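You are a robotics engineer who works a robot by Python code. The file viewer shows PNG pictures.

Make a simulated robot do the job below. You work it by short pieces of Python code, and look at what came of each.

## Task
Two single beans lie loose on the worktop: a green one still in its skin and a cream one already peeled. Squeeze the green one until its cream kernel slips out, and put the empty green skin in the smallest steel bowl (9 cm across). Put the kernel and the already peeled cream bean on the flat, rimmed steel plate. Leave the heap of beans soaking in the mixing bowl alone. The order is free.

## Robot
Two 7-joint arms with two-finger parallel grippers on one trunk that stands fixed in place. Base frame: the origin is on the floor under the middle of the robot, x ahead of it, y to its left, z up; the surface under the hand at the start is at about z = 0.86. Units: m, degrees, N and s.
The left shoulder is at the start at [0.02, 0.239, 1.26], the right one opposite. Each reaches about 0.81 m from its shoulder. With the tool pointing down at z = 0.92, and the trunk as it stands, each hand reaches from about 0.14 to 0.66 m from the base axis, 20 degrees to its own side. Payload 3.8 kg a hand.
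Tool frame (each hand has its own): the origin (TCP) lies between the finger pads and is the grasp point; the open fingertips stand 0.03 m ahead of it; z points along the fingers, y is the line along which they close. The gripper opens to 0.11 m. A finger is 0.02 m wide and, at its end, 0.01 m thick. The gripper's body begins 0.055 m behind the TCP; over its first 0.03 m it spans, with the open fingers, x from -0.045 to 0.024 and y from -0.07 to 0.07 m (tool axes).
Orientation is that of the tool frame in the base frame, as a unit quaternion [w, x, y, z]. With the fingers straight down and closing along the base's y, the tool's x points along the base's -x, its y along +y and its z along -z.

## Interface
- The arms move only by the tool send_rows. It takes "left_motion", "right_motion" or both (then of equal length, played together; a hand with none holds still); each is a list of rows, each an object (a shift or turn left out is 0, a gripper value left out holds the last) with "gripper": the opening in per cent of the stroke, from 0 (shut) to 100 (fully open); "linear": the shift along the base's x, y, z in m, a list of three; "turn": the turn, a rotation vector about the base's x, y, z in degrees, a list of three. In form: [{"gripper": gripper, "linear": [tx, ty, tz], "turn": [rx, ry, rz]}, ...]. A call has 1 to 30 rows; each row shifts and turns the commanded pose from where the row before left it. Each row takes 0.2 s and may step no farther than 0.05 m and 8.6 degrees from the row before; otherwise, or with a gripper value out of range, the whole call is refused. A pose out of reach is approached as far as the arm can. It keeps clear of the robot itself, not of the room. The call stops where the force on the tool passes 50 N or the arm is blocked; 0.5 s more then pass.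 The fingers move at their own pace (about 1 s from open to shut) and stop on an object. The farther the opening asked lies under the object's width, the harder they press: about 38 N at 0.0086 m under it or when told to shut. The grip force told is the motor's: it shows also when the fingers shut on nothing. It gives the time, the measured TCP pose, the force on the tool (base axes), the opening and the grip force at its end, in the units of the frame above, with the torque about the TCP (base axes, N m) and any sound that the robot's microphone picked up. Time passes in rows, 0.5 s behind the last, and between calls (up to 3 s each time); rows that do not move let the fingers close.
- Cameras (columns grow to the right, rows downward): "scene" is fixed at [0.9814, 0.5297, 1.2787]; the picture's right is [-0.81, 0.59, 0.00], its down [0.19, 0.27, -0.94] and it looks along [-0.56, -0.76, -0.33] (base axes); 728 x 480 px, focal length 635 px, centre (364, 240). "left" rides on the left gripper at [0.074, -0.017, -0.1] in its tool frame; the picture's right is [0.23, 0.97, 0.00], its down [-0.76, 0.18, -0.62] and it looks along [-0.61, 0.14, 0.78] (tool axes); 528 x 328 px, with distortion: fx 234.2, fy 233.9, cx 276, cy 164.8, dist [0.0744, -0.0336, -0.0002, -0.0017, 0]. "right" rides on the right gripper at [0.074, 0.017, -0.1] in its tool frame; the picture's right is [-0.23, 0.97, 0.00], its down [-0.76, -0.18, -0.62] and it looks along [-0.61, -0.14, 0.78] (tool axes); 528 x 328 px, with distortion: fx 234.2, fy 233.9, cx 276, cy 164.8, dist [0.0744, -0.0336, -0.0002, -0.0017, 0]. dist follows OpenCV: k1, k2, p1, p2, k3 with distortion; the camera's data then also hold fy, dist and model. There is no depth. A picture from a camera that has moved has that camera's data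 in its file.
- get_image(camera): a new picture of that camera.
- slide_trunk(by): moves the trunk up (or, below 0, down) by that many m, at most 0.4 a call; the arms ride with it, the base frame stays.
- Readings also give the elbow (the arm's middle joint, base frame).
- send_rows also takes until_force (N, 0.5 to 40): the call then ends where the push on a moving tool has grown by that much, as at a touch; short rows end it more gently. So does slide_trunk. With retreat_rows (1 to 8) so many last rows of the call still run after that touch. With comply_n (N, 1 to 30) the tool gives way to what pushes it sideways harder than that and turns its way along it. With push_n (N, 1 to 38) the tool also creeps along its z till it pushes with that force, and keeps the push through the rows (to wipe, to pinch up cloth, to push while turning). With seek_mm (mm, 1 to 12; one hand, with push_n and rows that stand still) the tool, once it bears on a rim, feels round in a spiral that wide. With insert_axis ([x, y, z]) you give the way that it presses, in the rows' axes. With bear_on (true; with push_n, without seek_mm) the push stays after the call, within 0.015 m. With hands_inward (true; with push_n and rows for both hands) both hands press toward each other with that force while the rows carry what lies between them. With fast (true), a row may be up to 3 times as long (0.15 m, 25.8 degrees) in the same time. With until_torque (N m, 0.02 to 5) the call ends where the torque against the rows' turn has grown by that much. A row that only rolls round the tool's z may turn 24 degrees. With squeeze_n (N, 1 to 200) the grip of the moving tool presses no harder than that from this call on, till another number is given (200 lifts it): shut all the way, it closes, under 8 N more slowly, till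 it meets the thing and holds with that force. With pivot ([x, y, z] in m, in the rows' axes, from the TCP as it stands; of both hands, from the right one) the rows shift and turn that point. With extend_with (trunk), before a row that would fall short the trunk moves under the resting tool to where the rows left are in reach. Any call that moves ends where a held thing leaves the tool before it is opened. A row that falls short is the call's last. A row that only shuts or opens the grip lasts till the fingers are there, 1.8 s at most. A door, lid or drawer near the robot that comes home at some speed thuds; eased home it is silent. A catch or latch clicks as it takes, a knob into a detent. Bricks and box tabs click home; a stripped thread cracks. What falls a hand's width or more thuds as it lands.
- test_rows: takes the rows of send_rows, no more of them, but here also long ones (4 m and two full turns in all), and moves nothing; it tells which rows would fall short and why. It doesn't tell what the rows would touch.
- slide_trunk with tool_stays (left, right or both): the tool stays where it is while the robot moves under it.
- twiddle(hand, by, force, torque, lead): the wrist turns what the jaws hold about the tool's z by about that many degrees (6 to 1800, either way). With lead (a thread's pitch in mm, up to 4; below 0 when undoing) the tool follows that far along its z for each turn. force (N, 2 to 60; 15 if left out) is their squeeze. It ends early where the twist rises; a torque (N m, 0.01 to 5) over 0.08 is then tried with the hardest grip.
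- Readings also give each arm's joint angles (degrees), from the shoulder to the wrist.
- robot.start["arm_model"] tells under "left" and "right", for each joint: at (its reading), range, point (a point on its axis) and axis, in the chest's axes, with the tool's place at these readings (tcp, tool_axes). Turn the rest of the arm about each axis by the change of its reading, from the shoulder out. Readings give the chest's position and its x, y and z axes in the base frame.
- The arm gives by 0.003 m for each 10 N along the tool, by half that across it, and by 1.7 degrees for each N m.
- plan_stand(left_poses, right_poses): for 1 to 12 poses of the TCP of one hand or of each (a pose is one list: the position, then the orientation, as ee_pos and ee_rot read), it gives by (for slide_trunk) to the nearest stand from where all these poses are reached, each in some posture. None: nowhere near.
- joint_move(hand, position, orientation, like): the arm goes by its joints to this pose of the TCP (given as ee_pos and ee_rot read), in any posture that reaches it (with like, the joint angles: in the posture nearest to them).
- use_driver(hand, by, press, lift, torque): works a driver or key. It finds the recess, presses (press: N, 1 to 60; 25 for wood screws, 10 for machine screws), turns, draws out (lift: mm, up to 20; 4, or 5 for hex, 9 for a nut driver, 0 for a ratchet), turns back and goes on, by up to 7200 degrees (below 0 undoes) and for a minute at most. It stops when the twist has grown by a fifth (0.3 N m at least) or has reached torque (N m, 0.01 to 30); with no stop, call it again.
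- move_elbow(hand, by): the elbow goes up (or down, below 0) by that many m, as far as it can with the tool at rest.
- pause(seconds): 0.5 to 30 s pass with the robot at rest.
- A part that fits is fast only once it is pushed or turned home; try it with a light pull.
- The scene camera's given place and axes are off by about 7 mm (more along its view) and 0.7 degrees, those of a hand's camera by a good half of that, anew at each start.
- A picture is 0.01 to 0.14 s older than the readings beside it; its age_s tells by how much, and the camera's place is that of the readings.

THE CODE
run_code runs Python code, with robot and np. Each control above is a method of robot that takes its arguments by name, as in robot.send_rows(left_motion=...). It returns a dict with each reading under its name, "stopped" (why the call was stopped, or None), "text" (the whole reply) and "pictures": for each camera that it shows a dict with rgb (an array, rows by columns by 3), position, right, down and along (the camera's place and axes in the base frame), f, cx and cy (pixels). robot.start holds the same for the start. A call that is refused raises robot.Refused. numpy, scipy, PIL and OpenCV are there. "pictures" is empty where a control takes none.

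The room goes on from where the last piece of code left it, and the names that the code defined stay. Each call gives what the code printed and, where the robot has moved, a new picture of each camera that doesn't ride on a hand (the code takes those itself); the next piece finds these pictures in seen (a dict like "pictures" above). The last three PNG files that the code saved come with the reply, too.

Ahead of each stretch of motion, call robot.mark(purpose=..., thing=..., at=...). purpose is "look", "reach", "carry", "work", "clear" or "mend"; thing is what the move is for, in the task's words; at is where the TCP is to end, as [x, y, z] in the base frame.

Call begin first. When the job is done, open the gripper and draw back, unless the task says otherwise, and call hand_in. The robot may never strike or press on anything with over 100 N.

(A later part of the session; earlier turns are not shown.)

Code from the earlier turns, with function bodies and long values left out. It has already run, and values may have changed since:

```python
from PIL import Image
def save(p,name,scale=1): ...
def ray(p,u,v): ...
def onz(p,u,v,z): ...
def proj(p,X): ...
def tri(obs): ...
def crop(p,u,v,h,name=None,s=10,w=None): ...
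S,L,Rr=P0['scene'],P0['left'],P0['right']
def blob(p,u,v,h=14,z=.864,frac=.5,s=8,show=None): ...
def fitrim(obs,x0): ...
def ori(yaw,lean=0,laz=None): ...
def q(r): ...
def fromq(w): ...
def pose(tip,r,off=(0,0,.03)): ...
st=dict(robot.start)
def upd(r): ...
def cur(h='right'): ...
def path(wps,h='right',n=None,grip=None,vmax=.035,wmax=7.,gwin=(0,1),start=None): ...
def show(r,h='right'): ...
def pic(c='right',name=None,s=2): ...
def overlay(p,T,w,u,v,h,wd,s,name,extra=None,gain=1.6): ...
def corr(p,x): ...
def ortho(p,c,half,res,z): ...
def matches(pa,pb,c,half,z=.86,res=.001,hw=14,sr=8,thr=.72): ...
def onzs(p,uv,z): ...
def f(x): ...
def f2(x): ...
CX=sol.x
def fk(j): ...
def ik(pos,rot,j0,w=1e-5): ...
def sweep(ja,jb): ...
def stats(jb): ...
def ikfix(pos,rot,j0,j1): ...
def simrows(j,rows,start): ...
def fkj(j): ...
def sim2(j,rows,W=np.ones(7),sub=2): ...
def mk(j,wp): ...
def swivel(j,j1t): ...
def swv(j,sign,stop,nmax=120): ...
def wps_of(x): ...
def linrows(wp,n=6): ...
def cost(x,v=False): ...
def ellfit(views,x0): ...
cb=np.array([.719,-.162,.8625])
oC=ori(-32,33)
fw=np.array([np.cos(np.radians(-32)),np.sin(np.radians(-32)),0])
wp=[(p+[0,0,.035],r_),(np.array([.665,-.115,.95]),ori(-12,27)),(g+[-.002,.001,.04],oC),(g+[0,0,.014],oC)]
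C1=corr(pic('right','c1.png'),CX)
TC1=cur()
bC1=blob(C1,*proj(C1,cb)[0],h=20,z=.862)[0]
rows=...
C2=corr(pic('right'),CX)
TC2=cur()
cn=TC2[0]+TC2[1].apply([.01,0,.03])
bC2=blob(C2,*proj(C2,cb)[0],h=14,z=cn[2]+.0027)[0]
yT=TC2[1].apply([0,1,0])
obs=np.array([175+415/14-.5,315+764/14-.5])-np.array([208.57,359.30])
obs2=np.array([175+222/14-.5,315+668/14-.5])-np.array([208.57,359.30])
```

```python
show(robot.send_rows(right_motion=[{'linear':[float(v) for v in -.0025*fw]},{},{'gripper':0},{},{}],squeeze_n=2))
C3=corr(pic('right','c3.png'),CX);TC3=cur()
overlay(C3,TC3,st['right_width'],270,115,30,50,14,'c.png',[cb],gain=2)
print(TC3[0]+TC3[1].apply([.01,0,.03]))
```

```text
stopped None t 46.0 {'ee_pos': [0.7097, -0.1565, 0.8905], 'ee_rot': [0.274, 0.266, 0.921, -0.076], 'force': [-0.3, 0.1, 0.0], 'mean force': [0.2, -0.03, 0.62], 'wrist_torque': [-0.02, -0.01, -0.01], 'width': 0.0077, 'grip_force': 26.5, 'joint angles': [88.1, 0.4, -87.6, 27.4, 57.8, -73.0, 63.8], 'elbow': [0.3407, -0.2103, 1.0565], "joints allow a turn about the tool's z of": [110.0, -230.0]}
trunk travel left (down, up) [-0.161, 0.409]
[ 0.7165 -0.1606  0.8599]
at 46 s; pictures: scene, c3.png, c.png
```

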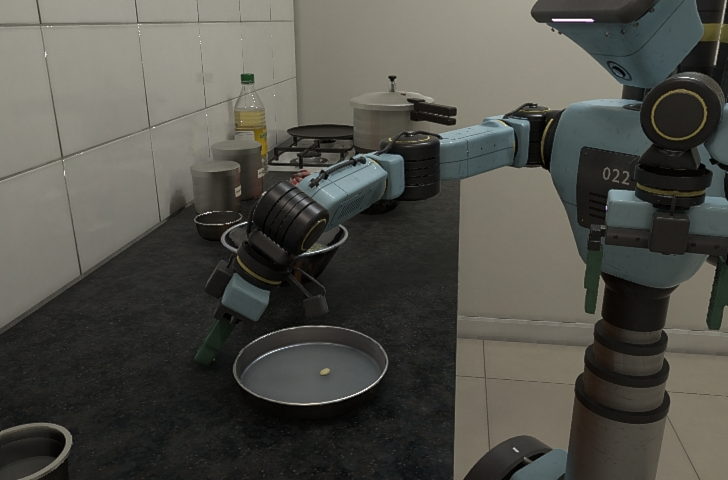

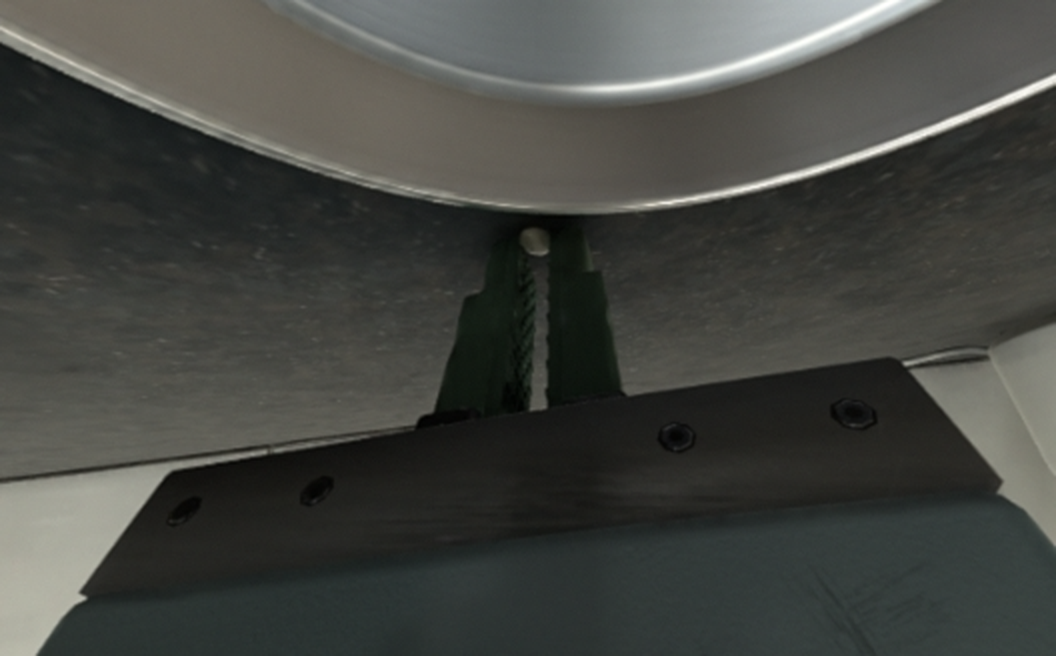

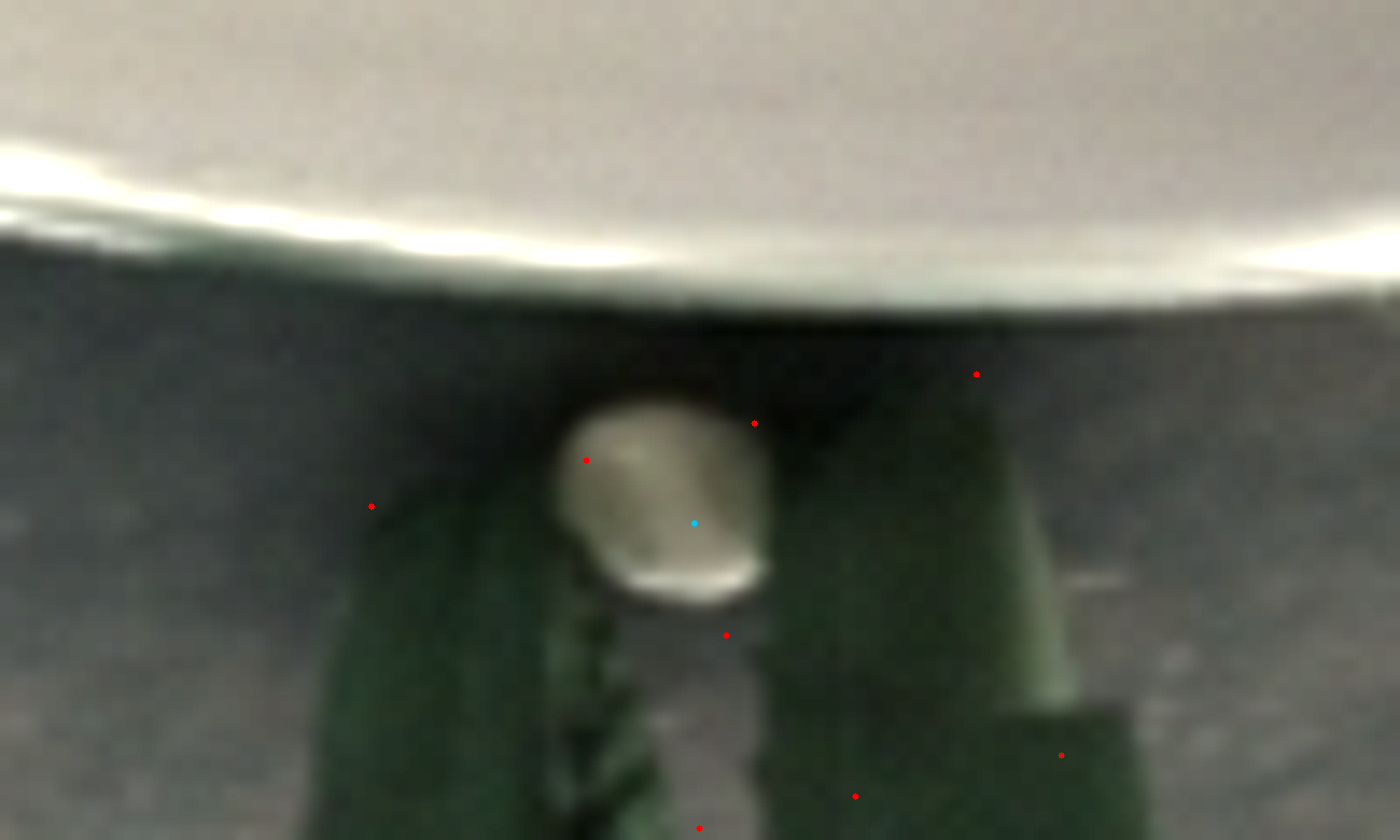

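```python
p,r_=cur();gP=np.array(pose([.653,-.070,.864],oC,(.01,0,.03))[:3])
wp=[(p+[-.0005,0,.02],oC),(p+[-.008,.01,.048],oC),(gP+[.012,-.017,.046],oC),(gP+[0,0,.012],oC)]
rows=path(wp,n=12);t=robot.test_rows(right_motion=rows+[{'linear':[0,0,-.013]}])['text'];j3,e3=sim2(st['right_joint angles'],rows);print(t,e3[-1],e3[:,2].min())
assert t.startswith('every') and e3[:,2].min()>1.03
robot.mark(purpose='carry',thing='already peeled cream bean to the steel plate',at=[float(v) for v in gP])
show(robot.send_rows(right_motion=rows))
C4=corr(pic('right','c4.png'),CX);TC4=cur();print(TC4[0]+TC4[1].apply([.01,0,.03]))
```

```text
every row is in reach [ 0.3431 -0.2197  1.059 ] 1.0522705590818595
stopped None t 48.9 {'ee_pos': [0.6464, -0.0663, 0.9069], 'ee_rot': [0.272, 0.265, 0.922, -0.08], 'force': [0.6, -0.2, 0.1], 'wrist_torque': [0.0, 0.01, 0.01], 'width': 0.0077, 'grip_force': 26.3, 'joint angles': [89.8, 1.7, -88.9, 51.4, 56.4, -86.3, 82.6], 'elbow': [0.3416, -0.2191, 1.0622], "joints allow a turn about the tool's z of": [120.0, -260.0]}
trunk travel left (down, up) [-0.161, 0.409]
[ 0.653  -0.0706  0.8763]
at 49 s; pictures: scene, c4.png
```

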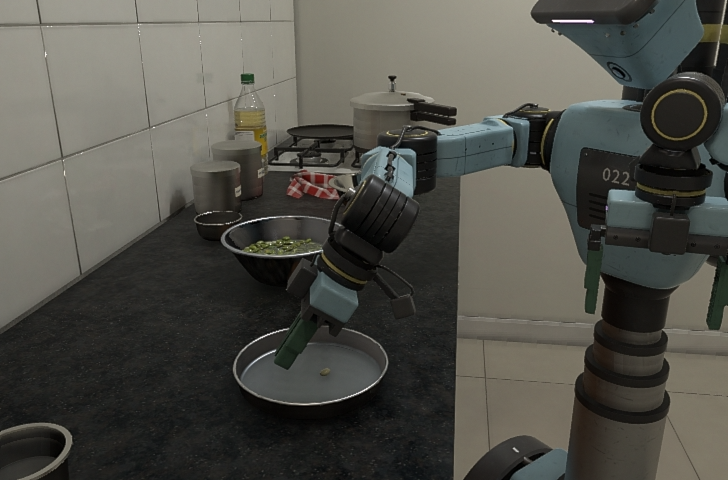

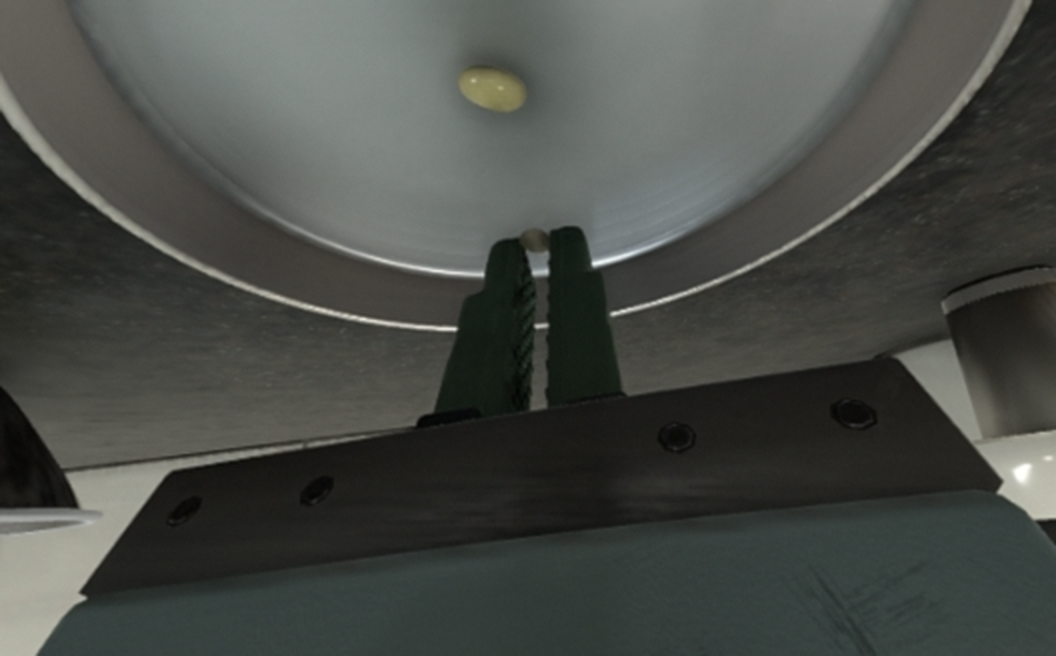

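```python
show(robot.send_rows(right_motion=[{'linear':[0,0,-d]} for d in (.004,.004,.0025,.0012,.001)],until_force=2.5))
robot.mark(purpose='clear',thing='already peeled cream bean on the steel plate',at=[.55,-.09,1.06])
show(robot.send_rows(right_motion=[{'gripper':25},{}]))
C5=corr(pic('right','c5.png'),CX)
```

```text
stopped None t 50.3 {'ee_pos': [0.645, -0.0661, 0.8941], 'ee_rot': [0.272, 0.265, 0.922, -0.08], 'force': [0.0, -0.8, -0.1], 'wrist_torque': [0.0, -0.01, -0.02], 'width': 0.0077, 'grip_force': 26.1, 'joint angles': [88.6, 1.7, -89.2, 51.5, 55.6, -85.5, 83.2], 'elbow': [0.339, -0.2198, 1.055], "joints allow a turn about the tool's z of": [120.0, -260.0]}
trunk travel left (down, up) [-0.161, 0.409]
stopped None t 51.1 {'ee_pos': [0.645, -0.0662, 0.8941], 'ee_rot': [0.272, 0.265, 0.922, -0.08], 'force': [0.5, -0.3, -0.1], 'mean force': [0.1, -0.09, -0.42], 'wrist_torque': [0.01, -0.01, -0.02], 'width': 0.0276, 'grip_force': 0.1, 'joint angles': [88.6, 1.7, -89.2, 51.5, 55.6, -85.5, 83.2], 'elbow': [0.339, -0.2198, 1.055], "joints allow a turn about the tool's z of": [120.0, -260.0]}
trunk travel left (down, up) [-0.161, 0.409]
at 51 s; pictures: scene, c5.png
```

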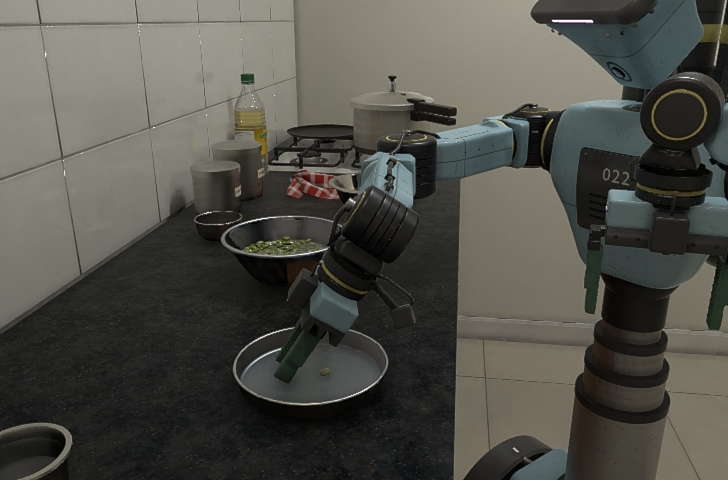

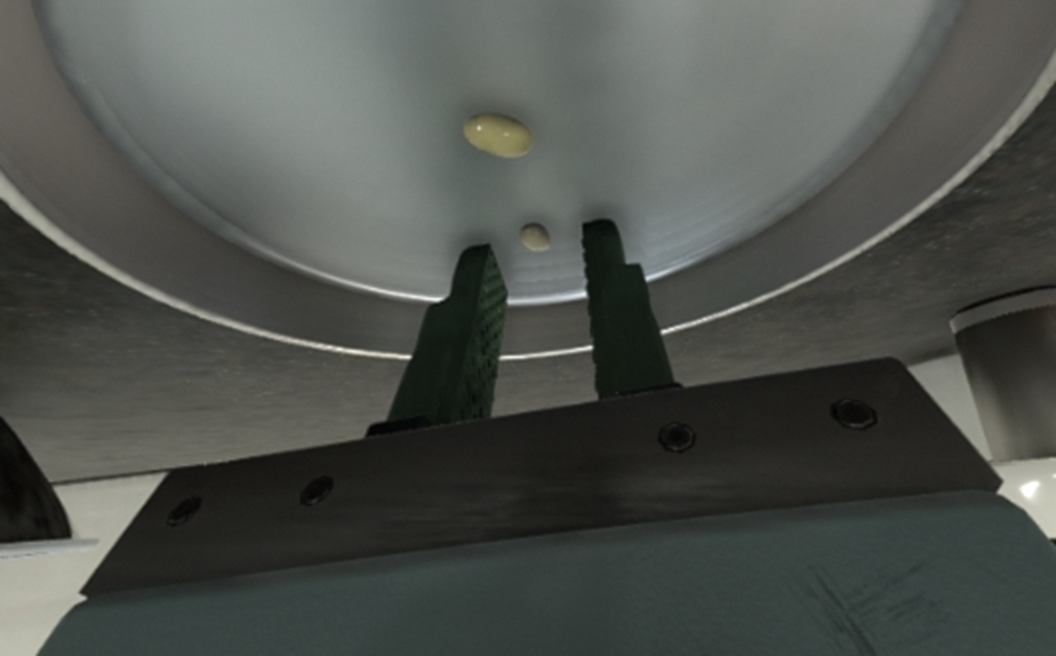

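```python
p,r_=cur()
wp=[(p+[-.008,.005,.045],oC),(np.array([.55,-.09,1.06]),ori(-15,22))]
rows=path(wp,n=9,grip=100,gwin=(.3,1));t=robot.test_rows(right_motion=rows)['text'];j3,e3=sim2(st['right_joint angles'],rows);print(t,j3[-1].round(0),e3[:,2].min())
assert t.startswith('every') and e3[:,2].min()>1.03
show(robot.send_rows(right_motion=rows))
F1=corr(pic('right','f1.png'),CX);SF=pic('scene')
W=Image.new('RGB',(1200,900))
W.paste(crop(S,310,270,150,None,2,150),(0,0));W.paste(crop(SF,310,270,150,None,2,150),(600,0));W.paste(crop(SF,310,370,25,None,6,100),(0,600));W.save('c.png')
```

```text
every row is in reach [ 101.   17.  -76.   78.   75. -104.   72.] 1.055971513956201
stopped None t 53.3 {'ee_pos': [0.549, -0.0911, 1.0608], 'ee_rot': [0.189, 0.127, 0.973, -0.022], 'force': [0.1, -0.7, 1.3], 'wrist_torque': [0.0, 0.0, 0.0], 'width': 0.1099, 'grip_force': 0.1, 'joint angles': [100.8, 17.5, -74.7, 78.0, 74.7, -104.0, 71.3], 'elbow': [0.3306, -0.3104, 1.1297], "joints allow a turn about the tool's z of": [100.0, -240.0]}
trunk travel left (down, up) [-0.161, 0.409]
at 53 s; pictures: scene, f1.png, c.png
```

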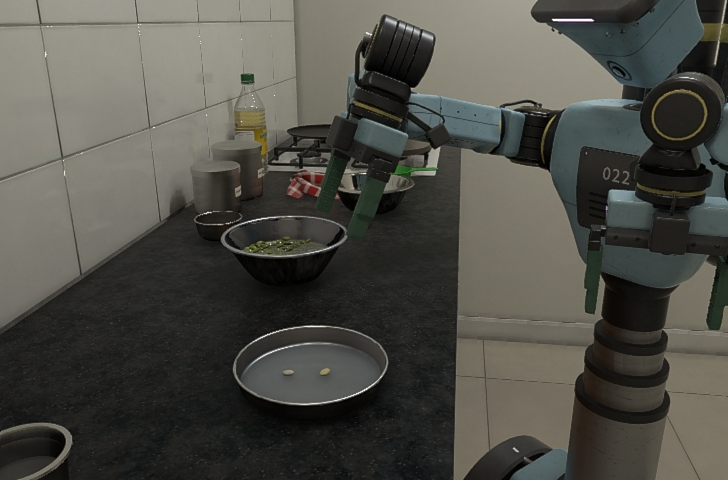

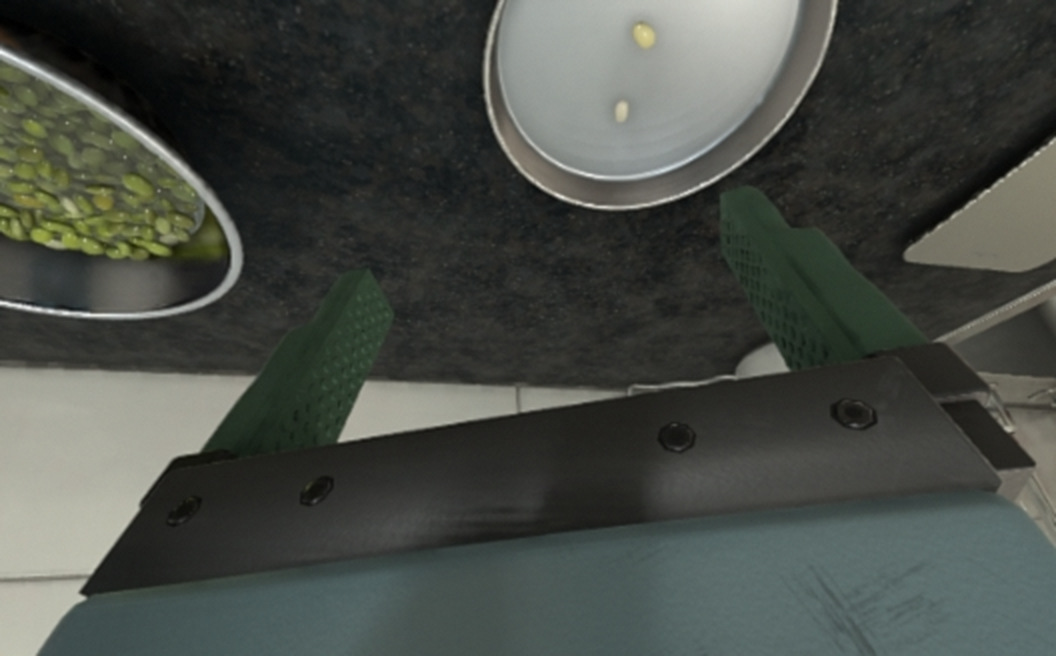

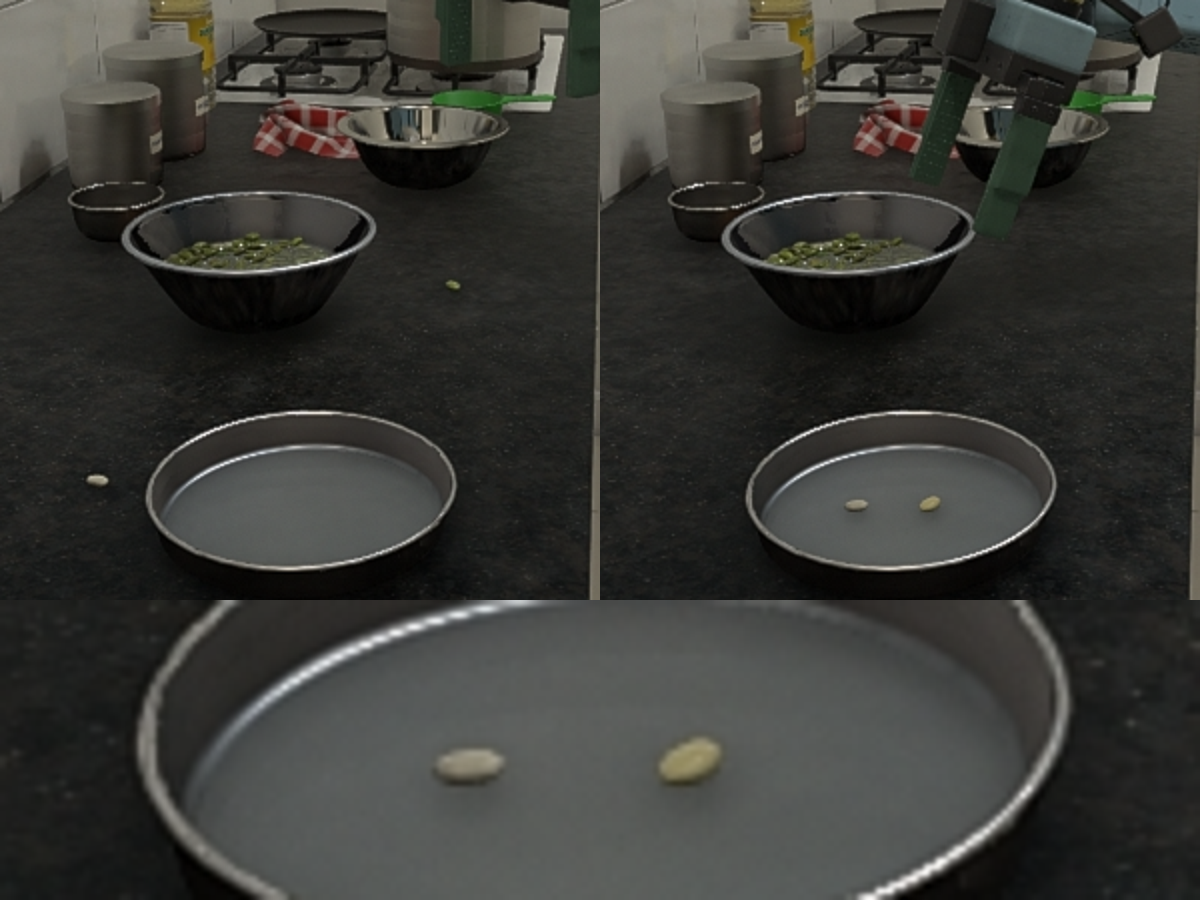

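Request:
hand_in()

```text
Handed in.
```

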